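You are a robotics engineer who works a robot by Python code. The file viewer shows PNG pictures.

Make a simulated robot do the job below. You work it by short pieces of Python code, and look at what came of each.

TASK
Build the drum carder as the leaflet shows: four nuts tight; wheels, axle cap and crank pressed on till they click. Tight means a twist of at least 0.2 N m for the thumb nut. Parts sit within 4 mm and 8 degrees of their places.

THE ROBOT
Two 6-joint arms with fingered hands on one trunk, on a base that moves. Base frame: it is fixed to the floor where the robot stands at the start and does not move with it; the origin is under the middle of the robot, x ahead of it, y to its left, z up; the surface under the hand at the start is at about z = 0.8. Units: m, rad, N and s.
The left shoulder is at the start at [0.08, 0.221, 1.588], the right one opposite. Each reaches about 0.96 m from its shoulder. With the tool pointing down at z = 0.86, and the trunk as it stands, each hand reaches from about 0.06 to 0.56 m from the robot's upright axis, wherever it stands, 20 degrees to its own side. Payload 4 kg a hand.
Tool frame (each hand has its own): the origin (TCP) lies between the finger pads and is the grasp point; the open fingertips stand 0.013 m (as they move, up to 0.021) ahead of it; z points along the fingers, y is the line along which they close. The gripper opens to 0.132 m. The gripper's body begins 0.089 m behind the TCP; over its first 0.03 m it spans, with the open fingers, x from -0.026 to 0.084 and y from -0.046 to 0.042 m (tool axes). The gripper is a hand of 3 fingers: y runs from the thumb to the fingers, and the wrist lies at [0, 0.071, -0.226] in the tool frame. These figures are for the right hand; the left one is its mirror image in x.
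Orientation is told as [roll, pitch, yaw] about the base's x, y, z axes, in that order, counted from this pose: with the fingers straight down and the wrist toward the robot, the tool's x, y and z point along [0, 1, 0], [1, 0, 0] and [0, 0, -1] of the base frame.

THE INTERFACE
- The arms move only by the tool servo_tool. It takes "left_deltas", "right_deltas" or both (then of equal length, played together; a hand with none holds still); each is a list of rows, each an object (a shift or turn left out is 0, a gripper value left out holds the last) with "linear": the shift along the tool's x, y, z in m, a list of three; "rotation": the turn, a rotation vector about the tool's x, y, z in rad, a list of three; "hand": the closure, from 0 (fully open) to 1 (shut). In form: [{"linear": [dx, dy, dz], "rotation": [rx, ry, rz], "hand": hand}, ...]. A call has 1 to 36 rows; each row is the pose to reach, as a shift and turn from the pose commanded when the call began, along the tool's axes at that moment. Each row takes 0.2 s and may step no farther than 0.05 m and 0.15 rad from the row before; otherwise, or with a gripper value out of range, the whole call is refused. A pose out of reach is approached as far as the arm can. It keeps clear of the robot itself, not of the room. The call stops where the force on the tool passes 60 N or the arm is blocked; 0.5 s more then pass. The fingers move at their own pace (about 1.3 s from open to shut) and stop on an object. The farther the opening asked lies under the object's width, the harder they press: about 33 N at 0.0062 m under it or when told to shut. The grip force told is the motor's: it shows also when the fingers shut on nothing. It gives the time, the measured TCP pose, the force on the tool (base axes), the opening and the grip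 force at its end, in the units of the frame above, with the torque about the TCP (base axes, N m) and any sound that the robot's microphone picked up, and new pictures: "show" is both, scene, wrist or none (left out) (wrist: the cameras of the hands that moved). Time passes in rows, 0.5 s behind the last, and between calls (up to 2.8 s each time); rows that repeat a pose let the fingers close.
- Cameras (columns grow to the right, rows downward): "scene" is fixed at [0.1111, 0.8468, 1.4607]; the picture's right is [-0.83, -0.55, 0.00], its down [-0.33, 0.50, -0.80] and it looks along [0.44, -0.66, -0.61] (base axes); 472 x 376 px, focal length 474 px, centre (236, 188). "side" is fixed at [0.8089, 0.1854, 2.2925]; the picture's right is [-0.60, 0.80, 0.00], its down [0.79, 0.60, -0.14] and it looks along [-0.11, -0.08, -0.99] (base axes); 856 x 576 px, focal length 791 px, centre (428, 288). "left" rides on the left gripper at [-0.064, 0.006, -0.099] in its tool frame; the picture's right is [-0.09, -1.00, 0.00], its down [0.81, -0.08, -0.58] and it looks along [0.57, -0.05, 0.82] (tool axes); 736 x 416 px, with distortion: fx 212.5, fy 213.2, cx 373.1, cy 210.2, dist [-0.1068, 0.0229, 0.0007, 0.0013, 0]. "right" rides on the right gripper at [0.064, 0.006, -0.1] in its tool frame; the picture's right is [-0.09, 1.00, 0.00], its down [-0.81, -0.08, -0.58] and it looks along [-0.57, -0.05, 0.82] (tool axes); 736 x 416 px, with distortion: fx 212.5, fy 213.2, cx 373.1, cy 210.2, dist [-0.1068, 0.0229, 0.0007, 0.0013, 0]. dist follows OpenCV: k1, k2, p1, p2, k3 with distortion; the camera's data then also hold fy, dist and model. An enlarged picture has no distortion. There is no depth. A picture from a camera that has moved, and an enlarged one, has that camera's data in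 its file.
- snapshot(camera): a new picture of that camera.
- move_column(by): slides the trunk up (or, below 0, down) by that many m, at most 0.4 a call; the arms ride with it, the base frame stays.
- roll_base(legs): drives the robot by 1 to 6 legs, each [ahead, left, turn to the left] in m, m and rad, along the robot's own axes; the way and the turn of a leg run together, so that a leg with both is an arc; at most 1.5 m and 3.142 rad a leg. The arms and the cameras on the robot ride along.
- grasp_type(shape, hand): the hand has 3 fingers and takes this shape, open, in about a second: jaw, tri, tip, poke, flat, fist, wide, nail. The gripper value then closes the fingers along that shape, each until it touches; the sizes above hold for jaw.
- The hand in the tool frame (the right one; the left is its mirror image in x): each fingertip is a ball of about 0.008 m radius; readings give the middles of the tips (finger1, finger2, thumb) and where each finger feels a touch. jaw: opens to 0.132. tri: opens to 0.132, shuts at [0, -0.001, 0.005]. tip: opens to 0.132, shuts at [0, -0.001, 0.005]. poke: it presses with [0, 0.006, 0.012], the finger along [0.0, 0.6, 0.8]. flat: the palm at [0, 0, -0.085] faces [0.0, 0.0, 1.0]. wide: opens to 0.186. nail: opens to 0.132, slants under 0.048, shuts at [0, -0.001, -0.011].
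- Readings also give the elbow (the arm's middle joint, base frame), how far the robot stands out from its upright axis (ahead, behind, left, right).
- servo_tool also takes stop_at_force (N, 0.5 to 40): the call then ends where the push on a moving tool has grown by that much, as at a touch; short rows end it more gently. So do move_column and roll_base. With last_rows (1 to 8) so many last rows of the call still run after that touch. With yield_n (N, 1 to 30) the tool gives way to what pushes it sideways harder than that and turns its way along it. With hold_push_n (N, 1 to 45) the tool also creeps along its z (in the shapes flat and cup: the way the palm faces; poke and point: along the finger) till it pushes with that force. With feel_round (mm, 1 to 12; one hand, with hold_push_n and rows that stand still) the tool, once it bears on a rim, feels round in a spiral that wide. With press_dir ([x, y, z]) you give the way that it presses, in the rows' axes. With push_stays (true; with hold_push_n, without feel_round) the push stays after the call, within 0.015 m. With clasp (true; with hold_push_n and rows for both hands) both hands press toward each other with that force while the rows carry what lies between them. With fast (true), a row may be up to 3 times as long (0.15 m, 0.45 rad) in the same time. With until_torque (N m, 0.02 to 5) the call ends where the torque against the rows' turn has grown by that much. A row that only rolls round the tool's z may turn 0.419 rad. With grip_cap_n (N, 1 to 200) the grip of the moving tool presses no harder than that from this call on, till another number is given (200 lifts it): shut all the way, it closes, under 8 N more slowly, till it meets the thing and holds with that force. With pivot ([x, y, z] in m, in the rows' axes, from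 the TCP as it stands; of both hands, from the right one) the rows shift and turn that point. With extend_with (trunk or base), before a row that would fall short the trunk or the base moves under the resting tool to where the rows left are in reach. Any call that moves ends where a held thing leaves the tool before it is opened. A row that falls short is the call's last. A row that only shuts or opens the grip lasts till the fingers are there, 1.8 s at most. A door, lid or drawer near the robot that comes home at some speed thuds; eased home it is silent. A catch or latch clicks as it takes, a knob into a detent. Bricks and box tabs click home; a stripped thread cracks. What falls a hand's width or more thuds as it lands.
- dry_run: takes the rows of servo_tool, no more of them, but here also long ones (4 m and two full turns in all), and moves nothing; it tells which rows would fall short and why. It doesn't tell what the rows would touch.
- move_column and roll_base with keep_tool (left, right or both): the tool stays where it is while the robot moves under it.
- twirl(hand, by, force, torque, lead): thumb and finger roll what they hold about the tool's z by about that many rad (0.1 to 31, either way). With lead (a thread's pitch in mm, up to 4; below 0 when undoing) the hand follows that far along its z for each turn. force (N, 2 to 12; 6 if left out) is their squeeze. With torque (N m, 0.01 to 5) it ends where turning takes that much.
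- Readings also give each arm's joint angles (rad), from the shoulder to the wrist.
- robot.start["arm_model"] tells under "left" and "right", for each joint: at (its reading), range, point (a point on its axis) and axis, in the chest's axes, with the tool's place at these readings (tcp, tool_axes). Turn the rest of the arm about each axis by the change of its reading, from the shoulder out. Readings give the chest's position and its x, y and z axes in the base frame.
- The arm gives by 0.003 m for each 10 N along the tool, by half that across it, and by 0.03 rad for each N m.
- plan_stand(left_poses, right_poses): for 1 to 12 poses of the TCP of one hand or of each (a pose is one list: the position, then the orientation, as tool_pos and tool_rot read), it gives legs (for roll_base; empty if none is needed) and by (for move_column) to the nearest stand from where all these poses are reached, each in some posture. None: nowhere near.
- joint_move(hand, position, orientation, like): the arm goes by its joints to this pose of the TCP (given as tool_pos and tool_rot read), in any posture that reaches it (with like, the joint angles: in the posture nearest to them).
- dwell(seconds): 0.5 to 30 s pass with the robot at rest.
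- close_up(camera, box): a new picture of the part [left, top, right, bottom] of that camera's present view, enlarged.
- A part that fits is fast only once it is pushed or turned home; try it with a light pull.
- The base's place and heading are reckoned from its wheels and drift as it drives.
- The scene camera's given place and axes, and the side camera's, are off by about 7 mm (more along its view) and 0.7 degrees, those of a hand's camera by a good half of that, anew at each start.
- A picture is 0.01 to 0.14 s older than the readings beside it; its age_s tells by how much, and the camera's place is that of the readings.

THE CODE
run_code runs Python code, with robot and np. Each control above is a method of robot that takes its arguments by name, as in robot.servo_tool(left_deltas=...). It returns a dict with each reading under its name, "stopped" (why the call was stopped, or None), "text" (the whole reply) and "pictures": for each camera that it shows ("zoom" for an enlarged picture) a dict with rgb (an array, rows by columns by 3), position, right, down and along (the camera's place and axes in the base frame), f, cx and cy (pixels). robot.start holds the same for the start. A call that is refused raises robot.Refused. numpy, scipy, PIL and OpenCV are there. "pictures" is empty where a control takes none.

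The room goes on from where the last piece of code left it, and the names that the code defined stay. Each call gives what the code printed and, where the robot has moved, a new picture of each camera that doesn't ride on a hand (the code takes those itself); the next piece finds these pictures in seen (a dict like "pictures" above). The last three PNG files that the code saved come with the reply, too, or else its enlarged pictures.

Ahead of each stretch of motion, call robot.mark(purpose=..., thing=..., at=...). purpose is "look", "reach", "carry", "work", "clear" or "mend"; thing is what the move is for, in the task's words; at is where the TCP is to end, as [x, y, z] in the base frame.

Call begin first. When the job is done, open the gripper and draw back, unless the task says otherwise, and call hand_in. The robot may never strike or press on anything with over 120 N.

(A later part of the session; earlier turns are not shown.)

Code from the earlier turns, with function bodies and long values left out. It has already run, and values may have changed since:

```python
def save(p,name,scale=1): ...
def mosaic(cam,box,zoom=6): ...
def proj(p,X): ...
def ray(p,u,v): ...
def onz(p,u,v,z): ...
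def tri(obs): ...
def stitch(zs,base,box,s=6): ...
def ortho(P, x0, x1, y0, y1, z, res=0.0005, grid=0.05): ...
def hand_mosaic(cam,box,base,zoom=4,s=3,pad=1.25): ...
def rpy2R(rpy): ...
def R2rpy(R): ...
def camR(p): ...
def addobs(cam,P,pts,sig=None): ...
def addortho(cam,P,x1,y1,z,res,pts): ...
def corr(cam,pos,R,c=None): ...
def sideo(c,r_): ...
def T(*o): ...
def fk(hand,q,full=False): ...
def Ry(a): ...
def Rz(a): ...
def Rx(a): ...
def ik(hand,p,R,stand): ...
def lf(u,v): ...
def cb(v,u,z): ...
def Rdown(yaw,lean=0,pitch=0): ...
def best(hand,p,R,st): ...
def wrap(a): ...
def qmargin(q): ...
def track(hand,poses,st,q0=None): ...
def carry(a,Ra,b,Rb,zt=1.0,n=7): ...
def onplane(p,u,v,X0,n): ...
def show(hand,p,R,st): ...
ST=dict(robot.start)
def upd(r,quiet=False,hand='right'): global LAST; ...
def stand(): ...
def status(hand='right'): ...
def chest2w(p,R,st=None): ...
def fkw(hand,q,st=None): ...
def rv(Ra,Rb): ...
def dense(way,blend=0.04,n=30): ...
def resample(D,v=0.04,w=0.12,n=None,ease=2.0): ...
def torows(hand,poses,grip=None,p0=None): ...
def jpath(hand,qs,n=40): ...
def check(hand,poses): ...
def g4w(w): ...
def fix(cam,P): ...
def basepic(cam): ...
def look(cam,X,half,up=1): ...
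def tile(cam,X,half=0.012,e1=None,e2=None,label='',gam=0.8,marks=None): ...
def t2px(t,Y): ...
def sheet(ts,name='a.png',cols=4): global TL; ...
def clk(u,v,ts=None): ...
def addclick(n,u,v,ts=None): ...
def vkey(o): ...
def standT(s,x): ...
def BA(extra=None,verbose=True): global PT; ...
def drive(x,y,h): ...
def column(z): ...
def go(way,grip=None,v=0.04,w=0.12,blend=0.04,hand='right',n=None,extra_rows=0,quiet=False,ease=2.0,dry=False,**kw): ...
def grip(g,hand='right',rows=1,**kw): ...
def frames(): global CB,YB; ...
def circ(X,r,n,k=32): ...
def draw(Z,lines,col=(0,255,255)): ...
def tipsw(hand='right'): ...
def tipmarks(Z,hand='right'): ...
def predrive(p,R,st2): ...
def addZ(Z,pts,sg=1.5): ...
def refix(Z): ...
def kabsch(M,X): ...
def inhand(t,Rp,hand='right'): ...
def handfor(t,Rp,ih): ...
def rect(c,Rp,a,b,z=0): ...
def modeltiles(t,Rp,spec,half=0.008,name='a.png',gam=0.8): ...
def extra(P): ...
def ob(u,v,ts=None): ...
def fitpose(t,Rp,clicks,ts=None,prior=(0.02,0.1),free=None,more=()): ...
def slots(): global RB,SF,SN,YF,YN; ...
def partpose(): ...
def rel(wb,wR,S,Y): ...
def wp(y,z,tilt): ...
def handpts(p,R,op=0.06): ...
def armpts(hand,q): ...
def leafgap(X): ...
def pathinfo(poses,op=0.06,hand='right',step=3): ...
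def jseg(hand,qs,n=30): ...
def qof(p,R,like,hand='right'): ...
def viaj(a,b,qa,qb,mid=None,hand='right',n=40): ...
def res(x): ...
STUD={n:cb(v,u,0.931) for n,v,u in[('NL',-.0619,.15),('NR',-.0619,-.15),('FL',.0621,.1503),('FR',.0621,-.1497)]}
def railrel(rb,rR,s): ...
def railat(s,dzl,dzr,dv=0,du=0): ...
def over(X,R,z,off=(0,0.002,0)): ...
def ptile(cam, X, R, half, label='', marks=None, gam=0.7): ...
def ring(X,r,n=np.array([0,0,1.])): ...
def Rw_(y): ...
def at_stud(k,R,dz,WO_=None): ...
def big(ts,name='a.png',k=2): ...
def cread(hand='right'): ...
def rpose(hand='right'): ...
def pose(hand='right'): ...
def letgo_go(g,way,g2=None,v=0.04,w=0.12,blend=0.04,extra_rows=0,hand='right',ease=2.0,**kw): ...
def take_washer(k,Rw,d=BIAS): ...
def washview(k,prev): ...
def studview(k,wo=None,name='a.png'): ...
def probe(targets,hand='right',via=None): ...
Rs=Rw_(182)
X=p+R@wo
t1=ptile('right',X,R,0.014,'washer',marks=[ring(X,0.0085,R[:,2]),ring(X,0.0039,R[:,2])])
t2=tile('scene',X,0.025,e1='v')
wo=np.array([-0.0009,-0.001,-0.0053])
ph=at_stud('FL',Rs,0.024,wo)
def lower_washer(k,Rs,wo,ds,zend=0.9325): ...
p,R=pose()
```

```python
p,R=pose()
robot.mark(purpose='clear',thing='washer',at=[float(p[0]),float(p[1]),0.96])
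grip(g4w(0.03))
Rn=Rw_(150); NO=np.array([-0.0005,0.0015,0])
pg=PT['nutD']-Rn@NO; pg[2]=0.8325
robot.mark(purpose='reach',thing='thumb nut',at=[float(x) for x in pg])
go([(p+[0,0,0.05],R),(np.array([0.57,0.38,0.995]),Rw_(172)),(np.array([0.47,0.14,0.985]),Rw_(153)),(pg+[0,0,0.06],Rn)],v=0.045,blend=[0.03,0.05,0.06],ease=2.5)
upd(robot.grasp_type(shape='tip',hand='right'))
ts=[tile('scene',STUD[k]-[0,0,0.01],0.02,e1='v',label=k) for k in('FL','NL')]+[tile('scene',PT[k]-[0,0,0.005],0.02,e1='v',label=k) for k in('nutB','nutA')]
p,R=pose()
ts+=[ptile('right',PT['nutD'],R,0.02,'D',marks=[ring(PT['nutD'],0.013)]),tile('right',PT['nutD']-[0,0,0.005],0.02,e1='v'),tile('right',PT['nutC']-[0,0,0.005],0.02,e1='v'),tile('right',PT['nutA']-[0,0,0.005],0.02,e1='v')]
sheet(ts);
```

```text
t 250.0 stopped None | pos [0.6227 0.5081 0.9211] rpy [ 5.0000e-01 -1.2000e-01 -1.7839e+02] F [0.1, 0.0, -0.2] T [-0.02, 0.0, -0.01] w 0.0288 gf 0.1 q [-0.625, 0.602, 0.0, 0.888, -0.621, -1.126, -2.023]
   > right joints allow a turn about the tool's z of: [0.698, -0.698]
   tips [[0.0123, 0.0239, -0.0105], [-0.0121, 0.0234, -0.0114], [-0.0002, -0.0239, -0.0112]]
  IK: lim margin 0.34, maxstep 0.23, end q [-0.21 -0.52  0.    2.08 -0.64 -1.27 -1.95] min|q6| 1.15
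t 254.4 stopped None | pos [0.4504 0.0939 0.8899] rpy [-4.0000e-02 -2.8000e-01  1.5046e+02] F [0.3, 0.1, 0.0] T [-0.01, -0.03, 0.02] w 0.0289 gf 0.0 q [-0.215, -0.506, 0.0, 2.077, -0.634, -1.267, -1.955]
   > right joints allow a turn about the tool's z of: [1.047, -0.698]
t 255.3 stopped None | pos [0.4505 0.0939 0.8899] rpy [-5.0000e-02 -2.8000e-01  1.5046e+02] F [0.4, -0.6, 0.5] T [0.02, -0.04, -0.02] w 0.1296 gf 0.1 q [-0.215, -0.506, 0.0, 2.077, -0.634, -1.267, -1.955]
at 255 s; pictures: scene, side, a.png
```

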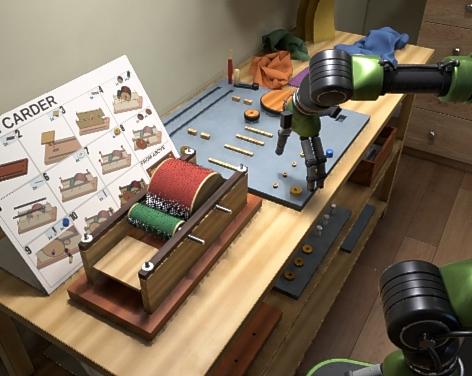

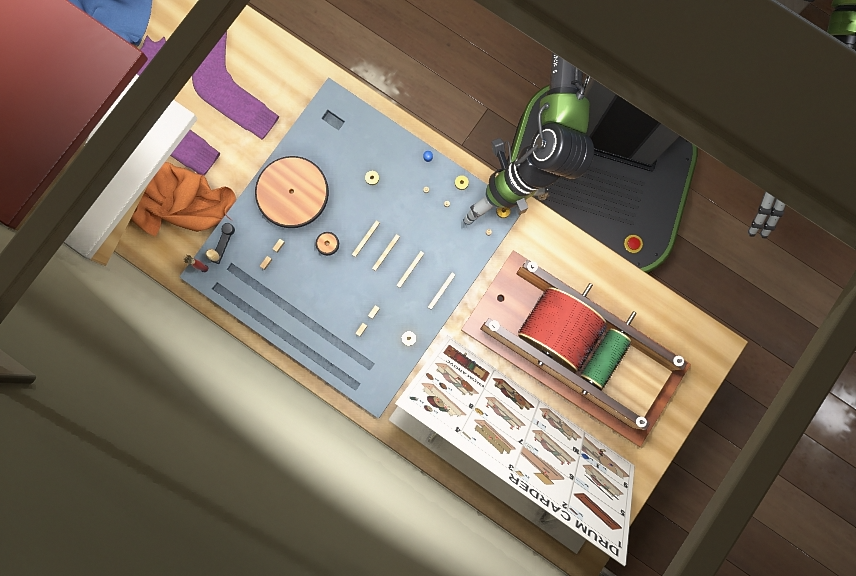

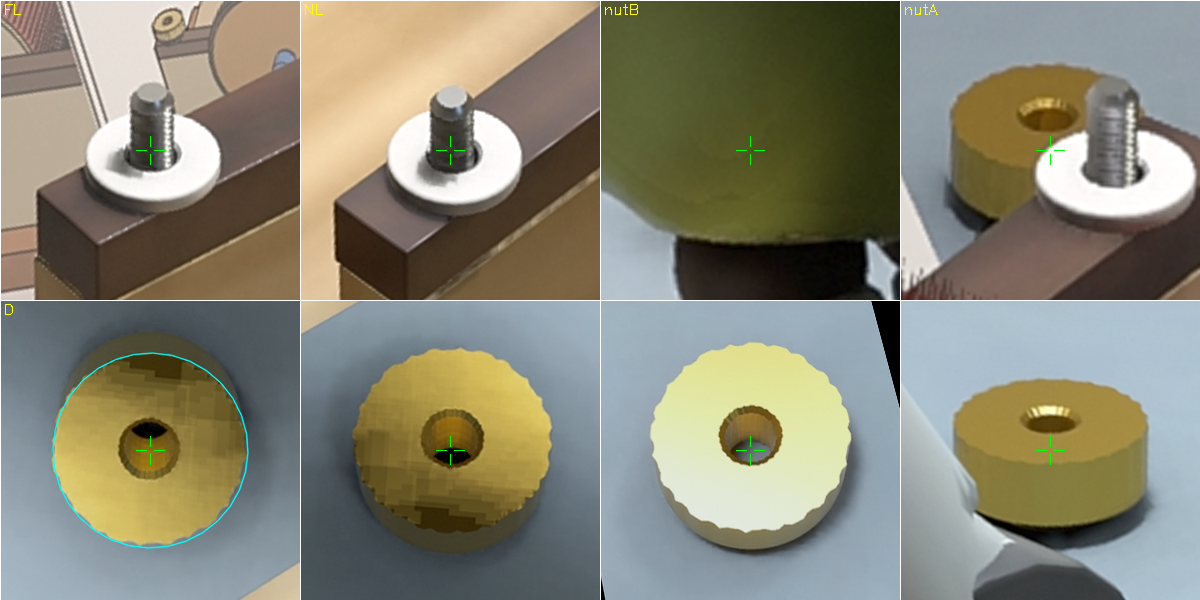

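```python
pg=PT['nutD']-Rn@NO; pg[2]=0.8328
go([(pg+[0,0,0.02],Rn),(pg,Rn)],grip=lambda i,n:g4w(0.036),v=0.011,blend=0.005,ease=1.5)
p,R=pose(); print(R.T@(PT['nutD']-p),ST['right_fingertips'])
grip(1.0,grip_cap_n=10)
p,R=pose(); print(R.T@(PT['nutD']-p))
t1=ptile('right',PT['nutD'],R,0.025,'D',marks=[ring(PT['nutD'],0.013)]); t2=tile('scene',PT['nutD'],0.03,e1='v'); big([t1,t2])
```

```text
IK: lim margin 0.50, maxstep 0.03, end q [-0.21 -0.49  0.    1.89 -0.68 -1.14 -1.84] min|q6| 1.14
t 257.4 stopped None | pos [0.4491 0.0929 0.8342] rpy [2.2000e-01 8.0000e-02 1.4996e+02] F [-0.1, -0.7, 0.5] T [-0.01, 0.03, -0.05] w 0.0387 gf 2.9 q [-0.229, -0.48, 0.0, 1.894, -0.682, -1.157, -1.833]
   > right joints allow a turn about the tool's z of: [1.396, -0.698]
[-0.00157121  0.00226403  0.00360312] [[0.012, 0.0282, 0.0044], [-0.0123, 0.0285, 0.0048], [0.0004, -0.0271, 0.004]]
t 258.7 stopped None | pos [0.449  0.0927 0.834 ] rpy [2.3000e-01 6.0000e-02 1.4994e+02] F [0.2, 0.7, 1.1] T [0.0, 0.01, 0.0] w 0.0197 gf 10.2 q [-0.229, -0.48, 0.0, 1.894, -0.682, -1.157, -1.833]
   > right_touch: [[0.0081, 0.0126, 0.0049], [-0.0082, 0.0116, 0.0053], [-0.0009, -0.01, 0.0035]]
   > right joints allow a turn about the tool's z of: [1.396, -0.698]
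   tips [[0.0117, 0.0172, 0.0046], [-0.0114, 0.0171, 0.005], [-0.0004, -0.0183, 0.0027]]
[-0.00181396  0.00225923  0.00348868]
at 259 s; pictures: scene, side, a.png
```

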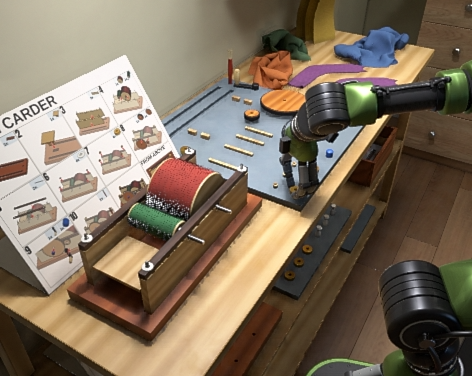

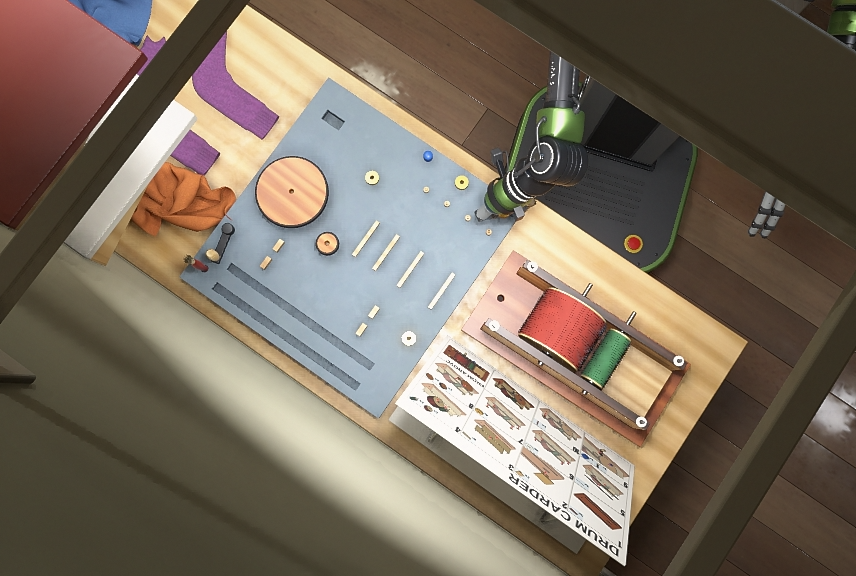

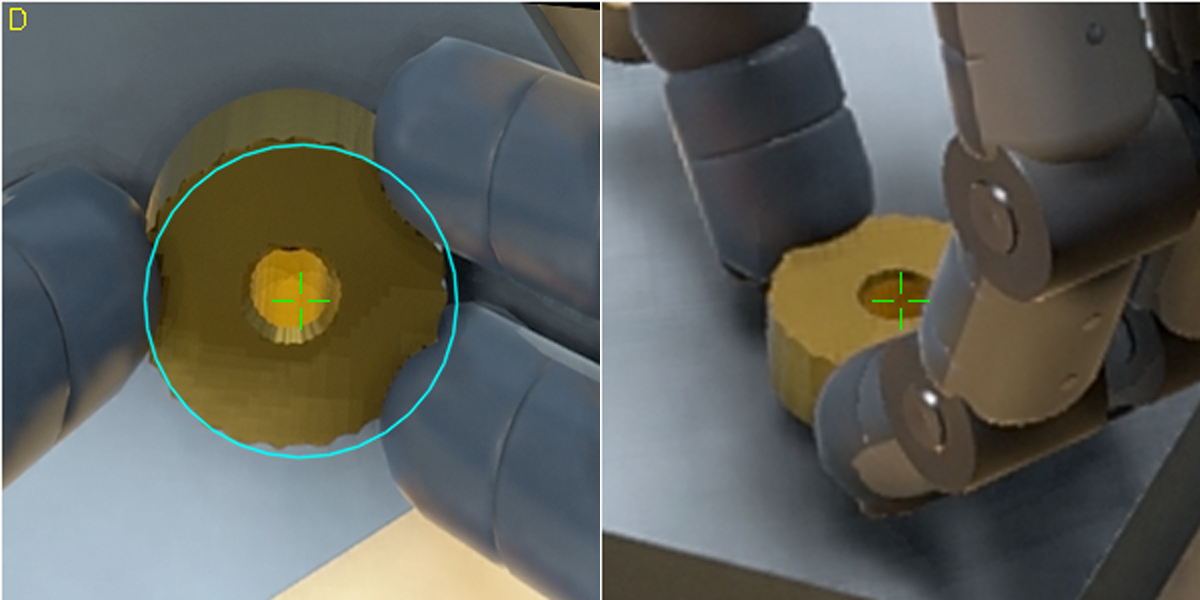

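```python
grip(g4w(0.027))
upd(robot.servo_tool(right_deltas=[{'linear':[-0.0005,0,0.0012]},{'linear':[-0.0008,0,0.0024]}],stop_at_force=2.0))
grip(1.0,grip_cap_n=10)
p,R=pose(); print(R.T@(PT['nutD']-p))
t1=ptile('right',PT['nutD'],R,0.025,'D',marks=[ring(PT['nutD'],0.013)]); t2=tile('scene',PT['nutD'],0.03,e1='v'); big([t1,t2])
```

```text
t 260.1 stopped None | pos [0.449  0.0928 0.8343] rpy [2.2000e-01 7.0000e-02 1.4995e+02] F [0.2, -0.4, 0.0] T [0.04, 0.0, -0.05] w 0.025 gf 0.2 q [-0.229, -0.48, 0.0, 1.894, -0.682, -1.157, -1.833]
   > right joints allow a turn about the tool's z of: [1.396, -0.698]
   tips [[0.0127, 0.0219, 0.0057], [-0.0122, 0.0209, 0.0051], [0.0003, -0.0217, 0.004]]
t 260.8 stopped None | pos [0.4496 0.0944 0.8324] rpy [1.5000e-01 1.3000e-01 1.4997e+02] F [0.1, 0.8, -0.1] T [0.01, 0.02, 0.04] w 0.0266 gf 0.1 q [-0.234, -0.476, 0.0, 1.885, -0.686, -1.157, -1.824]
   > right_touch: [[0.0112, 0.0207, 0.015], -, -]
   > right joints allow a turn about the tool's z of: [1.396, -0.698]
t 261.9 stopped None | pos [0.4496 0.0945 0.8323] rpy [1.4000e-01 1.2000e-01 1.4998e+02] F [-0.1, 0.5, -0.4] T [-0.03, 0.02, -0.02] w 0.0183 gf 7.3 q [-0.234, -0.476, 0.0, 1.885, -0.686, -1.157, -1.824]
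   > right_touch: [[0.0075, 0.012, 0.0052], [-0.008, 0.0108, 0.0054], [0.0006, -0.0113, 0.0046]]
   > right joints allow a turn about the tool's z of: [1.396, -0.698]
   tips [[0.0121, 0.0176, 0.0057], [-0.0111, 0.0146, 0.005], [0.0003, -0.0191, 0.0038]]
[-1.70429432e-05  1.91800235e-03  1.69841418e-03]
at 262 s; pictures: scene, side, a.png
```

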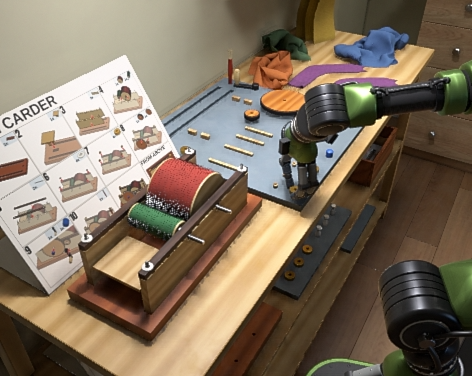

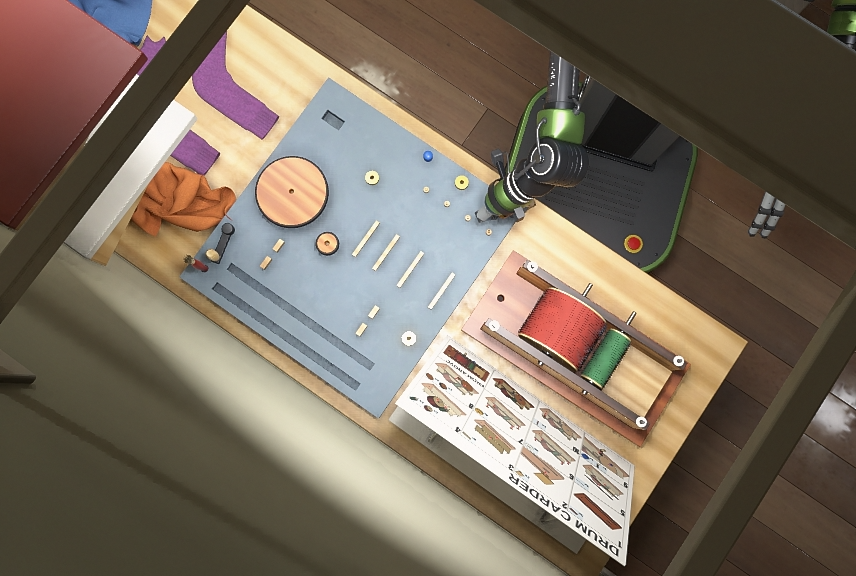

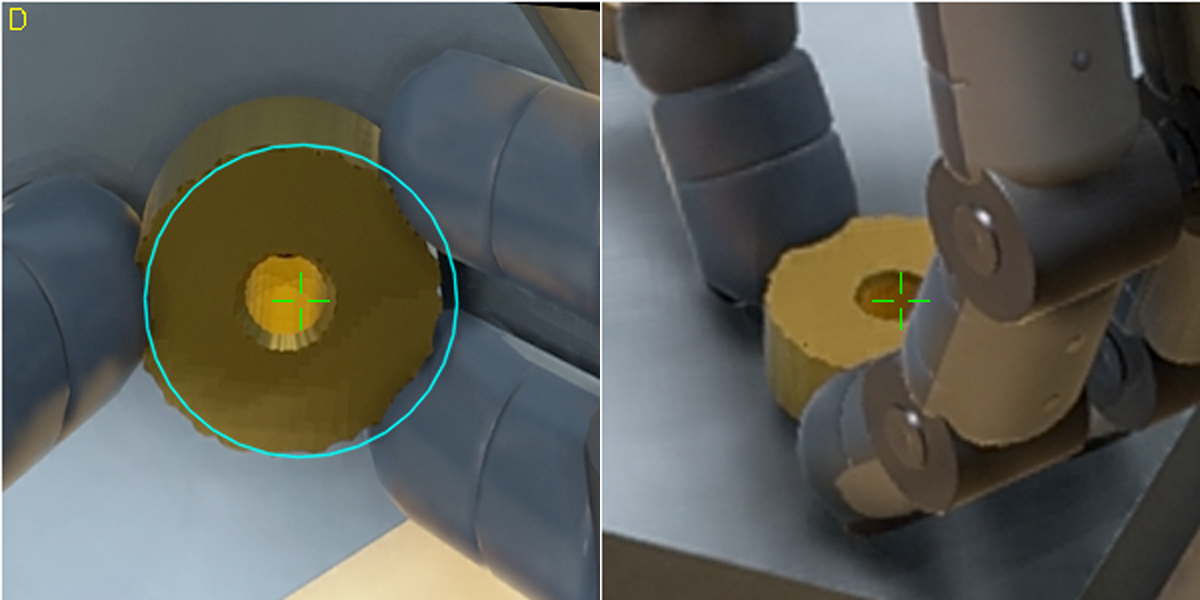

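```python
robot.mark(purpose='carry',thing='thumb nut',at=[float(STUD['NL'][0]),float(STUD['NL'][1]),0.942])
p,R=pose()
go([(p+[0,0,0.03],R)],v=0.01,ease=1.0)
print(ST['right_fingertips'])
no=np.array([0.0,0.0007,0.0017])
p,R=pose(); X=p+R@no
t1=ptile('right',X,R,0.018,'nut',marks=[ring(X,0.013,R[:,2]),ring(X,0.004,R[:,2]),ring(X+R[:,2]*0.01,0.013,R[:,2])]); t2=tile('scene',X-[0,0,0.015],0.035,e1='v',marks=[ring(X,0.013,R[:,2])]); big([t1,t2])
```

```text
t 263.4 stopped None | pos [0.4493 0.0956 0.8596] rpy [1.4000e-01 8.0000e-02 1.4998e+02] F [0.6, 0.3, -0.2] T [-0.02, 0.0, 0.0] w 0.0183 gf 10.5 q [-0.234, -0.494, 0.0, 1.981, -0.665, -1.216, -1.878]
   > right_touch: [[0.0086, 0.0115, 0.0048], [-0.0069, 0.0099, 0.005], [0.0002, -0.0115, 0.0041]]
   > right joints allow a turn about the tool's z of: [1.222, -0.698]
[[0.0125, 0.0163, 0.0057], [-0.0111, 0.0146, 0.005], [0.0003, -0.0191, 0.0038]]
at 263 s; pictures: scene, side, a.png
```

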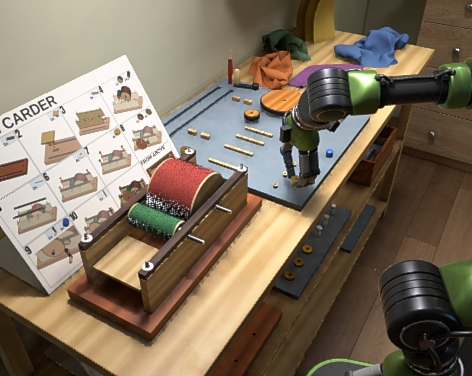

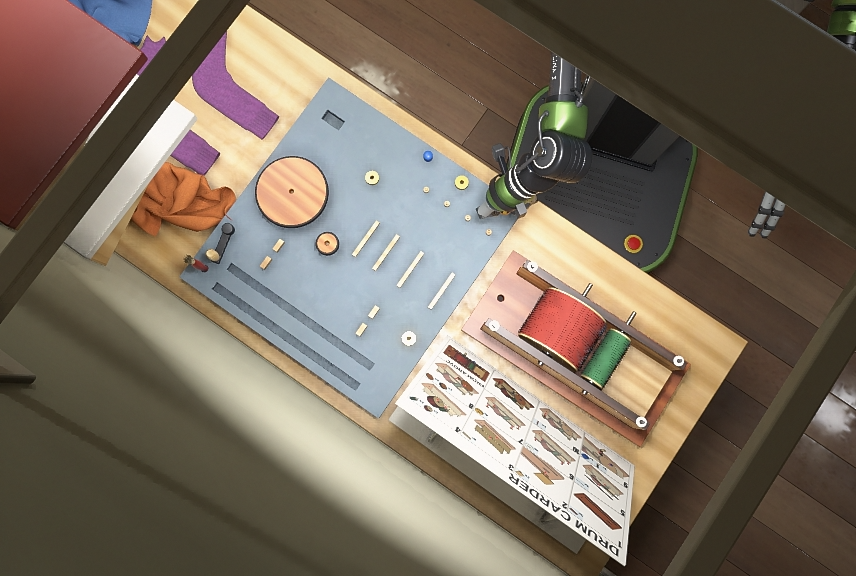

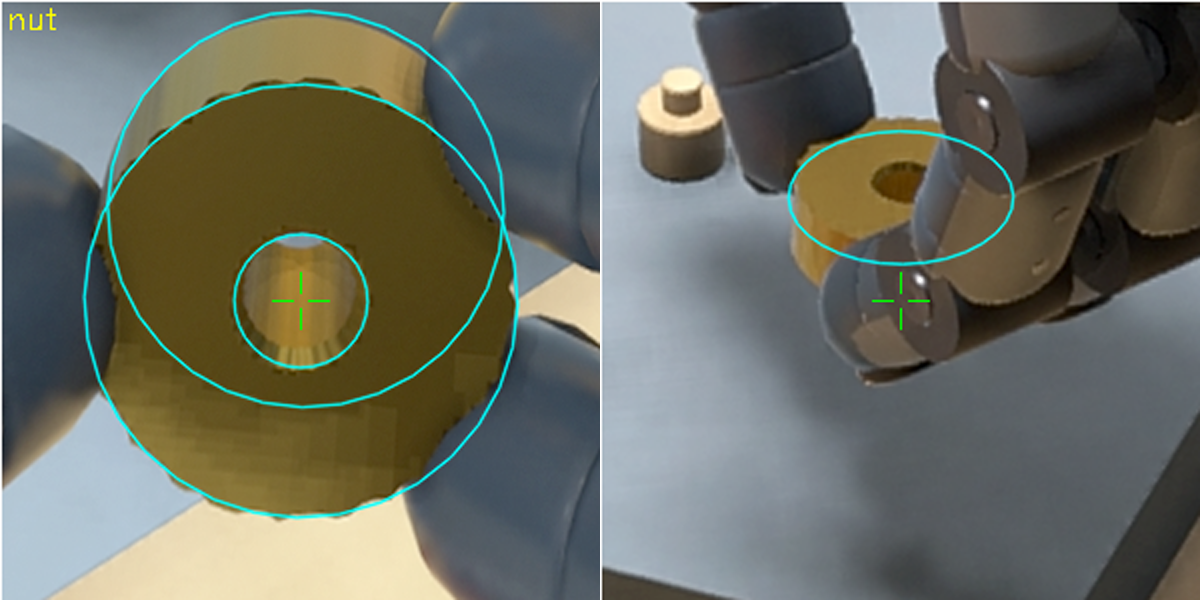

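```python
no=np.array([0.0001,0.0007,0.0017])
for k in STUD: STUD[k]=PT['s'+k].copy()
Rs=Rw_(184)
p,R=pose(); ph=at_stud('NL',Rs,0.04,no)
go([(p+[0,0,0.05],R),(np.array([0.47,0.17,1.0]),Rw_(158)),(np.array([0.495,0.40,1.005]),Rw_(178)),(ph+[0,0,0.022],Rs),(ph,Rs)],v=0.036,blend=[0.04,0.07,0.05,0.018],ease=3,extra_rows=1)
def nutview(k,no,name='a.png'):
    p,R=pose(); X=p+R@no; S_=STUD[k]
    t1=ptile('right',X,R,0.018,'nut',marks=[ring(X,0.013,R[:,2]),ring(X,0.004,R[:,2]),ring(X+R[:,2]*0.01,0.013,R[:,2])])
    t2=ptile('right',S_,R,0.012,'stud',marks=[ring(S_,0.002),ring(S_-[0,0,0.001],0.003),ring(S_-[0,0,0.0116],0.003)])
    big([t1,t2],name); print('nut-stud in tool axes',np.round(R.T@(X-S_)*1e3,1))
    t3=tile('scene',S_+[0,0,0.02],0.03,e1='v',marks=[ring(X,0.013,R[:,2]),ring(S_,0.002)]); big([t3],'b.png')
nutview('NL',no)
```

```text
IK: lim margin 0.32, maxstep 0.11, end q [-0.81  0.36  0.    1.42 -0.61 -1.44 -2.07] min|q6| 1.22
t 268.5 stopped None | pos [0.501  0.5013 0.9753] rpy [-1.1000e-01  2.8000e-01 -1.7648e+02] F [-0.3, 0.0, -0.1] T [0.03, 0.0, 0.02] w 0.0173 gf 10.0 q [-0.812, 0.367, 0.0, 1.424, -0.62, -1.45, -2.066]
   > right_touch: [[0.0083, 0.0123, 0.0059], [-0.008, 0.0095, 0.0045], [0.0002, -0.0118, 0.005]]
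   > right joints allow a turn about the tool's z of: [1.047, -0.873]
nut-stud in tool axes [ -0.1  -1.4 -42.2]
at 269 s; pictures: scene, side, a.png, b.png
```

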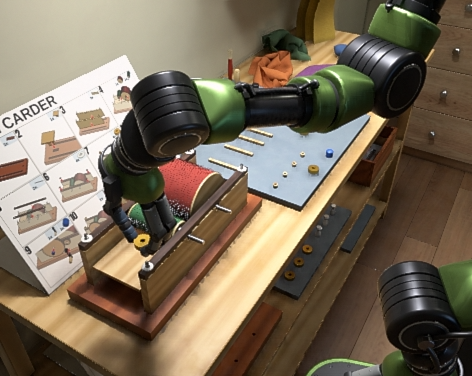

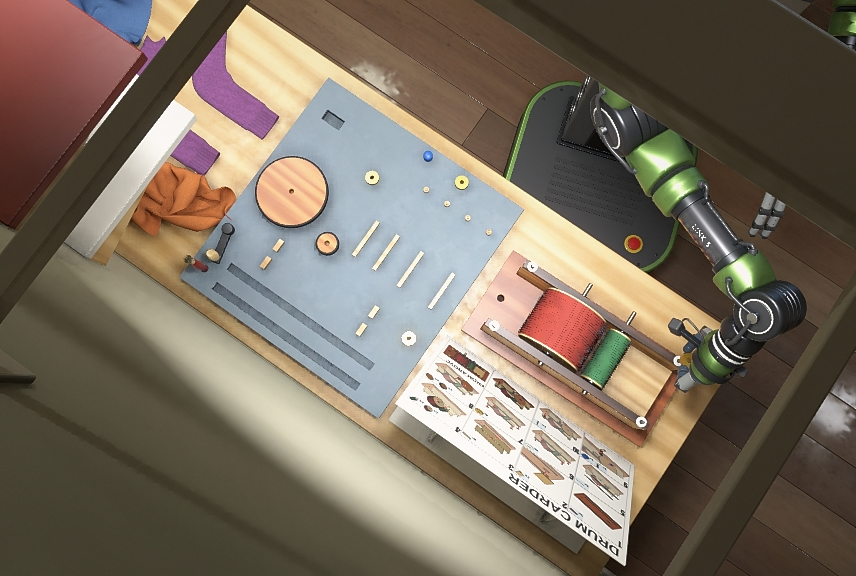

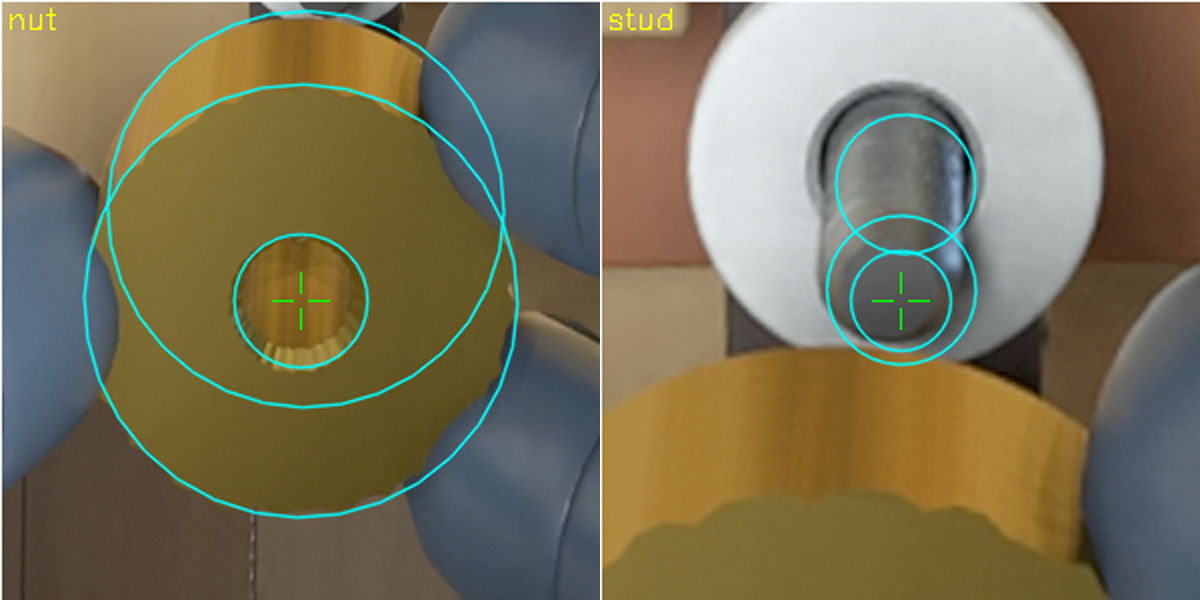

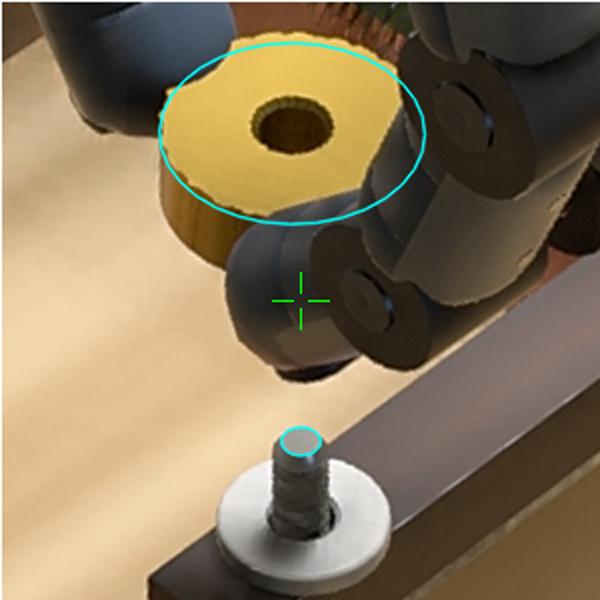

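```python
def lower_nut(k,Rs,no,ds,zend=0.938):
    p,R=pose(); S_=STUD[k]+R@np.array([ds[0],ds[1],0])
    a=S_+[0,0,0.02]-Rs@no; b=a.copy(); b[2]=0.9475; c=a.copy(); c[2]=zend
    go([(a,Rs),(b,Rs)],v=0.008,blend=0.003,ease=1,stop_at_force=3)
    if LAST['stopped'] is None:
        p,R=pose()
        upd(robot.servo_tool(right_deltas=[{'linear':[0,0,0.0015*(i+1)]} for i in range(7)],stop_at_force=3))
    p,R=pose(); print('cpose',p,'target',b,ST['right_fingertips'])
    nutclose(k,no)
def nutclose(k,no):
    p,R=pose(); X=p+R@no
    t1=ptile('right',X,R,0.018,'nut',marks=[ring(X,0.013,R[:,2]),ring(X,0.004,R[:,2]),ring(X+R[:,2]*0.01,0.013,R[:,2])])
    t2=tile('scene',STUD[k]+[0,0,0.002],0.025,e1='v',marks=[ring(np.array([*STUD[k][:2],X[2]]),0.013)]); big([t1,t2])
no=np.array([-0.0001,0.0005,0.0017])
lower_nut('NL',Rs,no,(0.00045,-0.0003))
```

```text
t 270.4 stopped None | pos [0.5005 0.4996 0.9485] rpy [-9.0000e-02  1.8000e-01 -1.7594e+02] F [-0.3, 0.1, -0.5] T [-0.01, 0.0, -0.01] w 0.0179 gf 10.2 q [-0.81, 0.354, 0.0, 1.361, -0.623, -1.386, -2.032]
   > right_touch: [[0.0081, 0.0109, 0.0053], [-0.0081, 0.0104, 0.0052], [0.0006, -0.0133, 0.0043]]
   > right joints allow a turn about the tool's z of: [1.222, -0.873]
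t 272.2 stopped None | pos [0.5004 0.501  0.9379] rpy [ 5.0000e-02 -3.0000e-01 -1.7597e+02] F [-0.7, 2.1, 1.3] T [0.01, 0.03, 0.0] w 0.0185 gf 10.1 q [-0.81, 0.36, 0.0, 1.326, -0.62, -1.365, -2.018]
   > right_touch: [[0.0081, 0.011, 0.005], [-0.0079, 0.0093, 0.0051], [0.0003, -0.0126, 0.0043]]
   > right joints allow a turn about the tool's z of: [1.396, -0.873]
cpose [0.50035269 0.5009931  0.93791798] target [0.49994211 0.50061314 0.9475    ] [[0.012, 0.0148, 0.0059], [-0.0115, 0.0154, 0.006], [0.0003, -0.0191, 0.0038]]
at 272 s; pictures: scene, side, a.png
```

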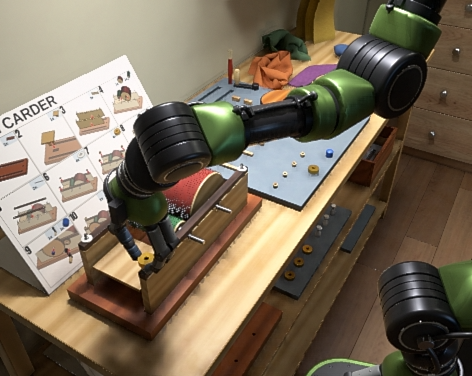

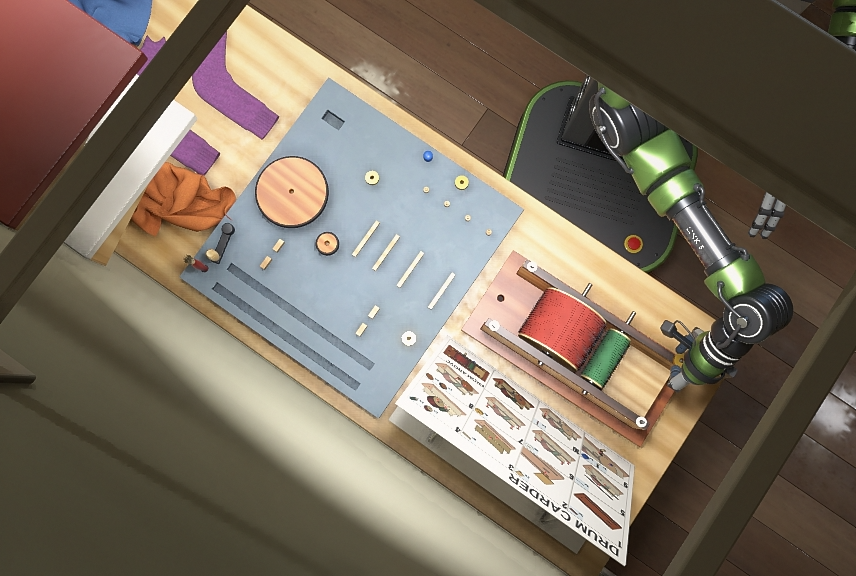

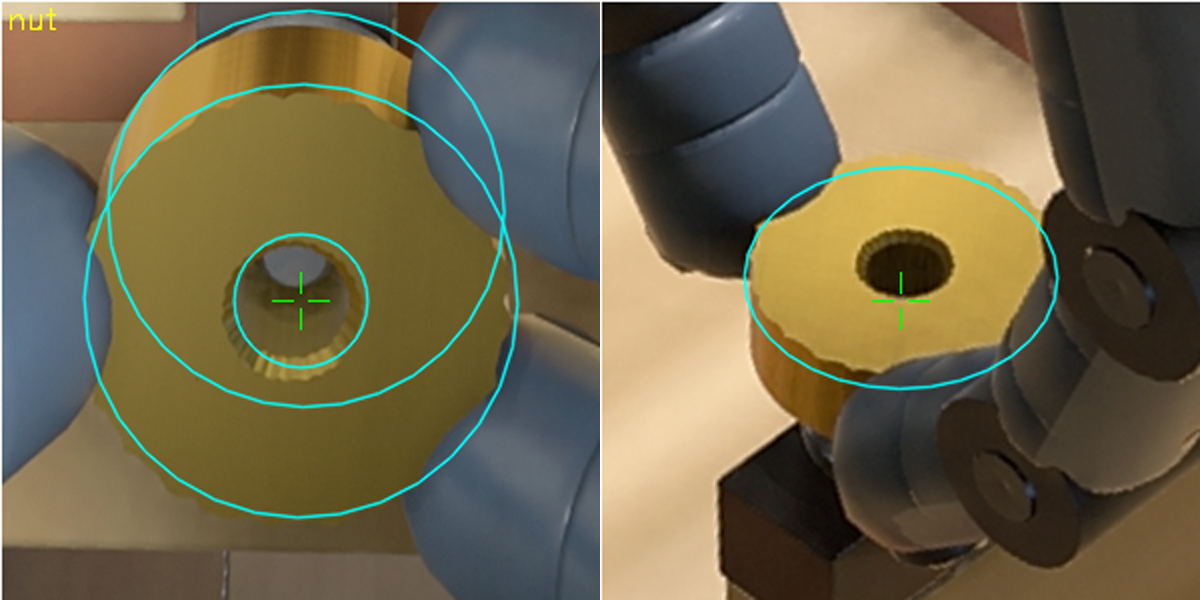

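```python
robot.mark(purpose='work',thing='thumb nut',at=[float(STUD['NL'][0]),float(STUD['NL'][1]),0.934])
upd(robot.servo_tool(right_deltas=[{'linear':[0,0,0.001*(i+1)]} for i in range(7)],stop_at_force=2.5))
print(pose()[0]); nutclose('NL',no)
```

```text
t 273.6 stopped stopped in row 4 (right hand): the force on the tool changed by as much as was asked; the commanded pose now lies on the row's line, as far along as the tool got | pos [0.5004 0.501  0.9379] rpy [ 4.0000e-02 -2.9000e-01 -1.7597e+02] F [-0.6, 1.5, 1.1] T [0.0, 0.0, -0.02] w 0.0188 gf 10.1 q [-0.81, 0.36, 0.0, 1.326, -0.62, -1.365, -2.018]
   > right_touch: [[0.0076, 0.0111, 0.0054], [-0.0079, 0.0094, 0.0058], [-0.0005, -0.013, 0.0033]]
   > right joints allow a turn about the tool's z of: [1.396, -0.873]
   > stopped in row 4 (right hand): the force on the tool changed by as much as was asked; the commanded pose now lies on the row's line, as far along as the tool got
[0.50036899 0.50099999 0.93792252]
at 274 s; pictures: scene, side, a.png
```

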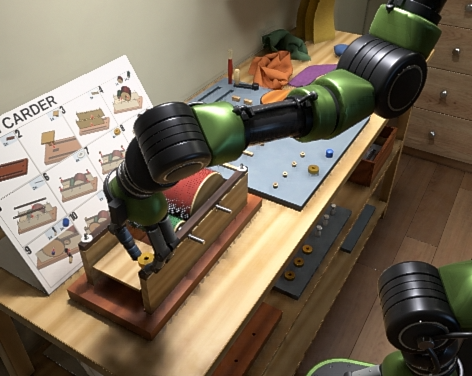

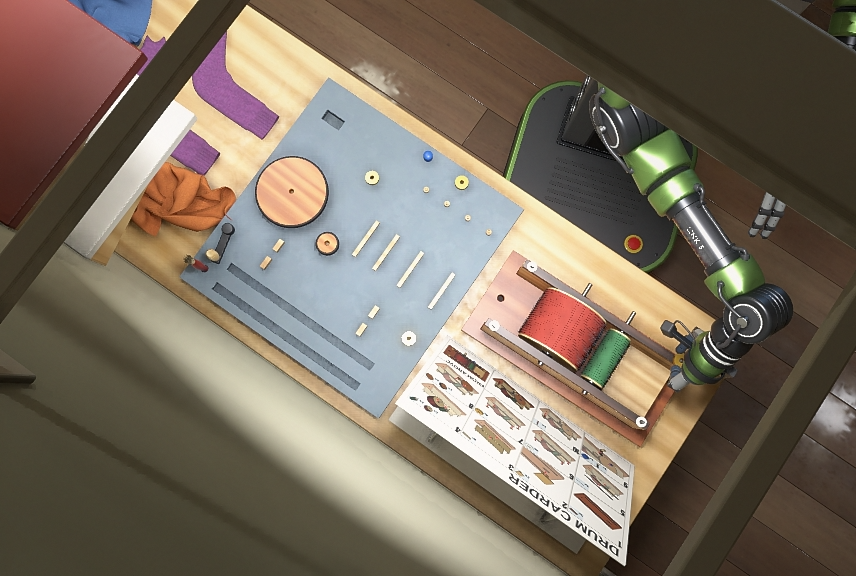

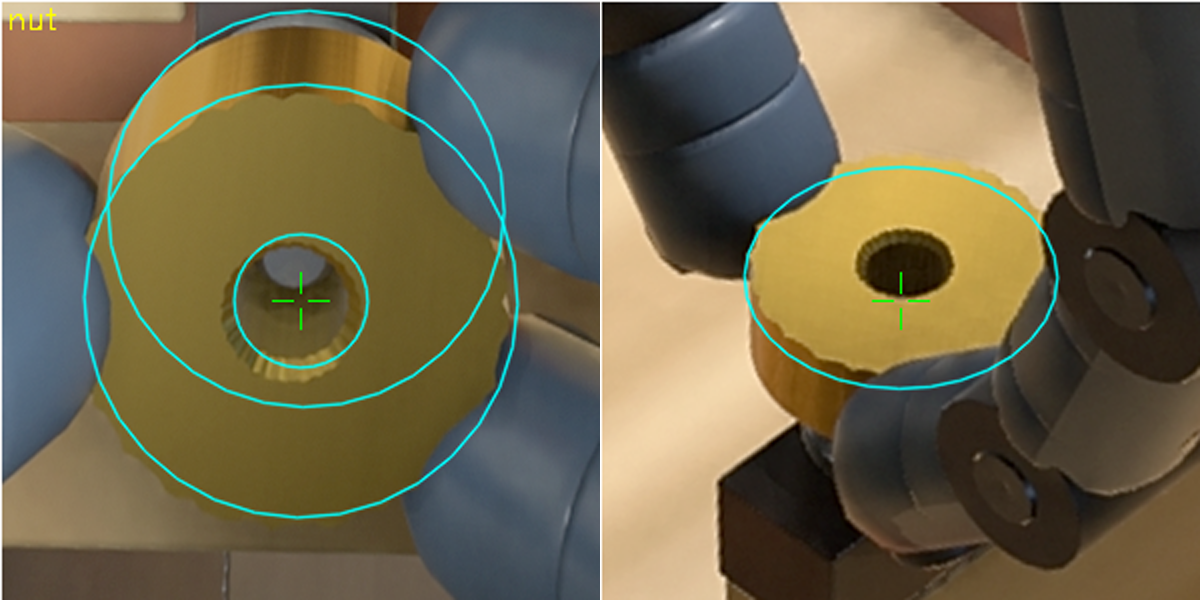

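```python
r=upd(robot.twirl(hand='right',by=26,lead=1.0,torque=0.28))
print(pose()[0],ST['right_fingertips']); nutclose('NL',no)
```

```text
t 333.3 stopped None | pos [0.4985 0.4996 0.9347] rpy [ -0.72  -0.29 124.88] F [0.5, 0.9, 0.2] T [0.02, 0.03, -0.01] w 0.0258 gf 0.1 q [-0.808, 0.574, 0.0, 0.977, -0.614, -1.887, -1.107]
   > fingers rolled: 8.378
   > strokes: 8
[0.49846875 0.4995869  0.93468292] [[0.0117, 0.0216, 0.005], [-0.0117, 0.0224, 0.005], [0.0001, -0.0226, 0.0052]]
at 333 s; pictures: scene, side, a.png
```

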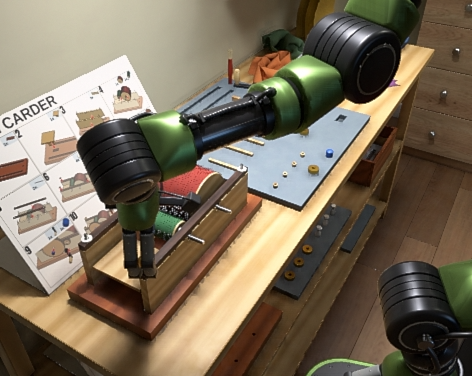

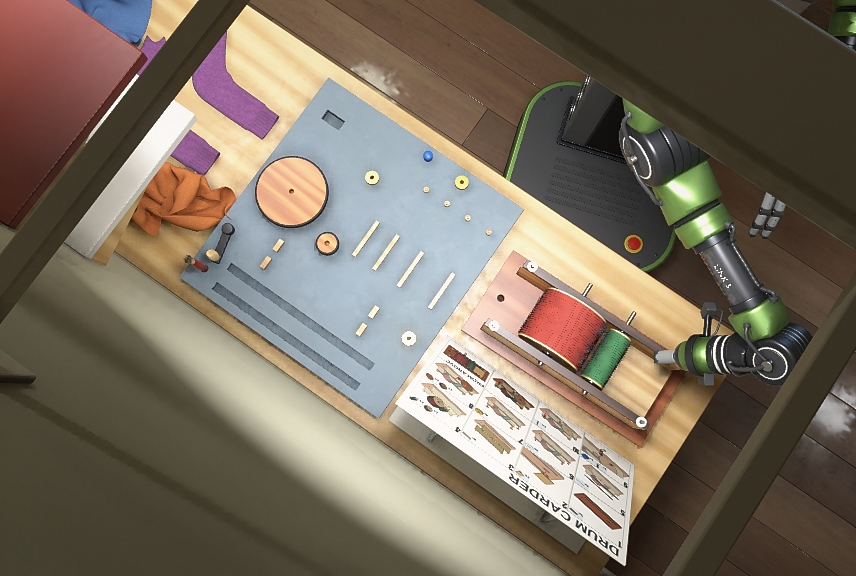

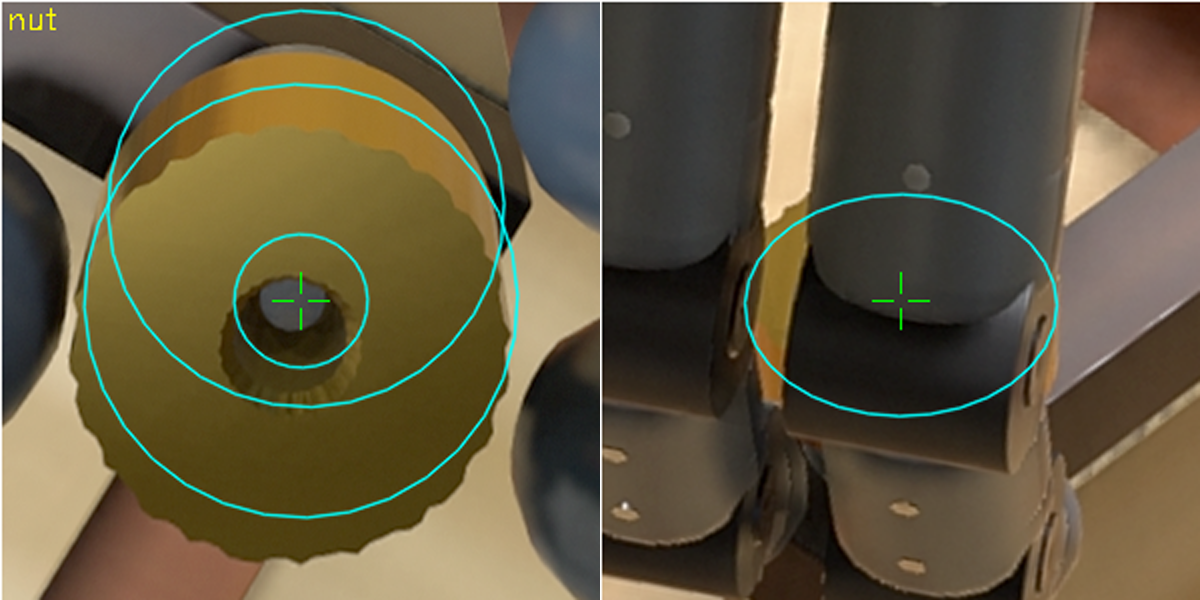

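```python
print(LAST['text'][-900:]); print({k:v for k,v in LAST.items() if k not in('text','pictures') and not k.startswith(('left_','right_'))})
p,R=pose()
def yawscan(X,ys,st=None):
    for y in ys:
        Rr=Rw_(y); s=[a for a in ik('right',X-Rr@no,Rr,st or stand()) if a[0] is not None]
        s=min(s,key=lambda a:np.abs(wrap(a[0]-np.array([-0.5,0.3,0,1.3,-0.6,-1.4,-2.0]))).sum()) if s else None
        print(y,None if s is None else (np.round(s[0],2),round(s[1],2)))
for k in ('NL','FL','NR','FR'):
    print(k); yawscan(STUD[k]+[0,0,0.004],(100,115,130,160,190,205,220,235,250))
```

```text
2, 0.0745, 0.0059], [0.0, -0.0749, 0.0045]]
left_joint angles: [0.141, -0.801, 0.0, 1.991, 0.005, -1.583, 0.005]
left_elbow: [-0.1372, 0.3206, 1.2131]
right_tool_pos: [0.5057, 0.4918, 0.9361]
right_tool_rot: [-0.015, -0.005, 2.169]
right_force: [0.5, 0.9, 0.2]
right_mean force: [0.5, -0.42, -0.15]
right_torque: [0.02, 0.03, -0.01]
right_grip_width: 0.0258
right_gripper_force: 0.1
right_shape: tip
right_fingertips: [[0.0117, 0.0216, 0.005], [-0.0117, 0.0224, 0.005], [0.0001, -0.0226, 0.0052]]
right_joint angles: [-0.808, 0.574, 0.0, 0.977, -0.614, -1.887, -1.107]
right_elbow: [0.3232, 0.233, 1.2053]
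trunk travel left (down, up): [-0.754, 0.086]
robot x, y, heading: [0.0783, 0.2025, 0.346]
stands out: [0.548, 0.29, 0.304, 0.321]
chest position: [0.0792, 0.2034, 1.5012]
chest axes: [[0.9421, 0.3353, -0.0009], [-0.3353, 0.9421, -0.001], [0.0005, 0.0013, 1.0]]
fingers rolled: 8.378
strokes: 8
{'stopped': None, 'time_s': 333.3, 'trunk travel left (down, up)': [-0.754, 0.086], 'robot x, y, heading': [0.0783, 0.2025, 0.346], 'stands out': [0.548, 0.29, 0.304, 0.321], 'chest position': [0.0792, 0.2034, 1.5012], 'chest axes': [[0.9421, 0.3353, -0.0009], [-0.3353, 0.9421, -0.001], [0.0005, 0.0013, 1.0]], 'fingers rolled': 8.378, 'strokes': 8}
NL
100 (array([-0.77,  0.67,  0.  ,  0.8 , -0.43, -2.04, -0.7 ]), np.float64(-0.03))
115 (array([-0.79,  0.62,  0.  ,  0.9 , -0.55, -1.96, -0.96]), np.float64(0.05))
130 (array([-0.81,  0.56,  0.  ,  1.  , -0.64, -1.86, -1.19]), np.float64(0.15))
160 (array([-0.82,  0.44,  0.  ,  1.2 , -0.7 , -1.59, -1.64]), np.float64(0.41))
190 (array([-0.8 ,  0.33,  0.  ,  1.35, -0.59, -1.31, -2.11]), np.float64(0.7))
205 (array([-0.77,  0.29,  0.  ,  1.41, -0.46, -1.18, -2.38]), np.float64(0.62))
220 (array([-0.74,  0.26,  0.  ,  1.45, -0.29, -1.08, -2.68]), np.float64(0.32))
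235 (array([-0.7 ,  0.25,  0.  ,  1.47, -0.08, -1.03, -3.02]), np.float64(-0.02))
250 (array([-0.67,  0.25,  0.  ,  1.46,  0.15, -1.04,  2.92]), np.float64(0.08))
FL
100 None
115 None
130 None
160 (array([-0.63,  0.68,  0.  ,  0.78, -0.7 , -1.35, -1.68]), np.float64(0.66))
190 (array([-0.6 ,  0.55,  0.  ,  1.01, -0.54, -1.1 , -2.22]), np.float64(0.79))
205 (array([-0.58,  0.51,  0.  ,  1.07, -0.38, -0.99, -2.53]), np.float64(0.47))
220 (array([-0.55,  0.49,  0.  ,  1.11, -0.17, -0.92, -2.88]), np.float64(0.12))
235 (array([-0.51,  0.49,  0.  ,  1.12,  0.07, -0.91,  3.03]), np.float64(-0.03))
250 (array([-0.48,  0.5 ,  0.  ,  1.09,  0.3 , -0.96,  2.67]), np.float64(0.33))
NR
100 (array([-0.36, -0.03,  0.  ,  1.81, -0.68, -2.08, -1.28]), np.float64(-0.07))
115 (array([-0.38, -0.07,  0.  ,  1.86, -0.72, -1.93, -1.49]), np.float64(0.08))
130 (array([-0.38, -0.12,  0.  ,  1.91, -0.71, -1.77, -1.68]), np.float64(0.24))
160 (array([-0.36, -0.22,  0.  ,  2.  , -0.61, -1.43, -2.1 ]), np.float64(0.57))
190 (array([-0.27, -0.28,  0.  ,  2.05, -0.31, -1.15, -2.65]), np.float64(0.35))
205 (array([-0.2 , -0.3 ,  0.  ,  2.07, -0.09, -1.08, -3.  ]), np.float64(0.0))
220 (array([-0.14, -0.3 ,  0.  ,  2.06,  0.15, -1.09,  2.92]), np.float64(0.08))
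235 (array([-0.07, -0.28,  0.  ,  2.05,  0.36, -1.17,  2.58]), np.float64(0.42))
250 (array([-0.02, -0.25,  0.  ,  2.02,  0.52, -1.31,  2.29]), np.float64(0.54))
FR
100 (array([-0.2 ,  0.25,  0.  ,  1.47, -0.69, -1.93, -1.37]), np.float64(0.08))
115 (array([-0.21,  0.2 ,  0.  ,  1.53, -0.71, -1.78, -1.58]), np.float64(0.22))
130 (array([-0.21,  0.15,  0.  ,  1.6 , -0.69, -1.63, -1.79]), np.float64(0.38))
160 (array([-0.17,  0.07,  0.  ,  1.71, -0.54, -1.32, -2.25]), np.float64(0.68))
190 (array([-0.1 ,  0.01,  0.  ,  1.77, -0.2 , -1.11, -2.83]), np.float64(0.17))
205 (array([-0.05,  0.01,  0.  ,  1.77,  0.02, -1.09,  3.11]), np.float64(-0.11))
220 (array([-0.  ,  0.02,  0.  ,  1.76,  0.24, -1.12,  2.78]), np.float64(0.22))
235 (array([ 0.04,  0.04,  0.  ,  1.74,  0.42, -1.22,  2.47]), np.float64(0.53))
250 (array([ 0.07,  0.07,  0.  ,  1.7 ,  0.56, -1.35,  2.2 ]), np.float64(0.66))
at 333 s; pictures: none, as the robot has not moved
```

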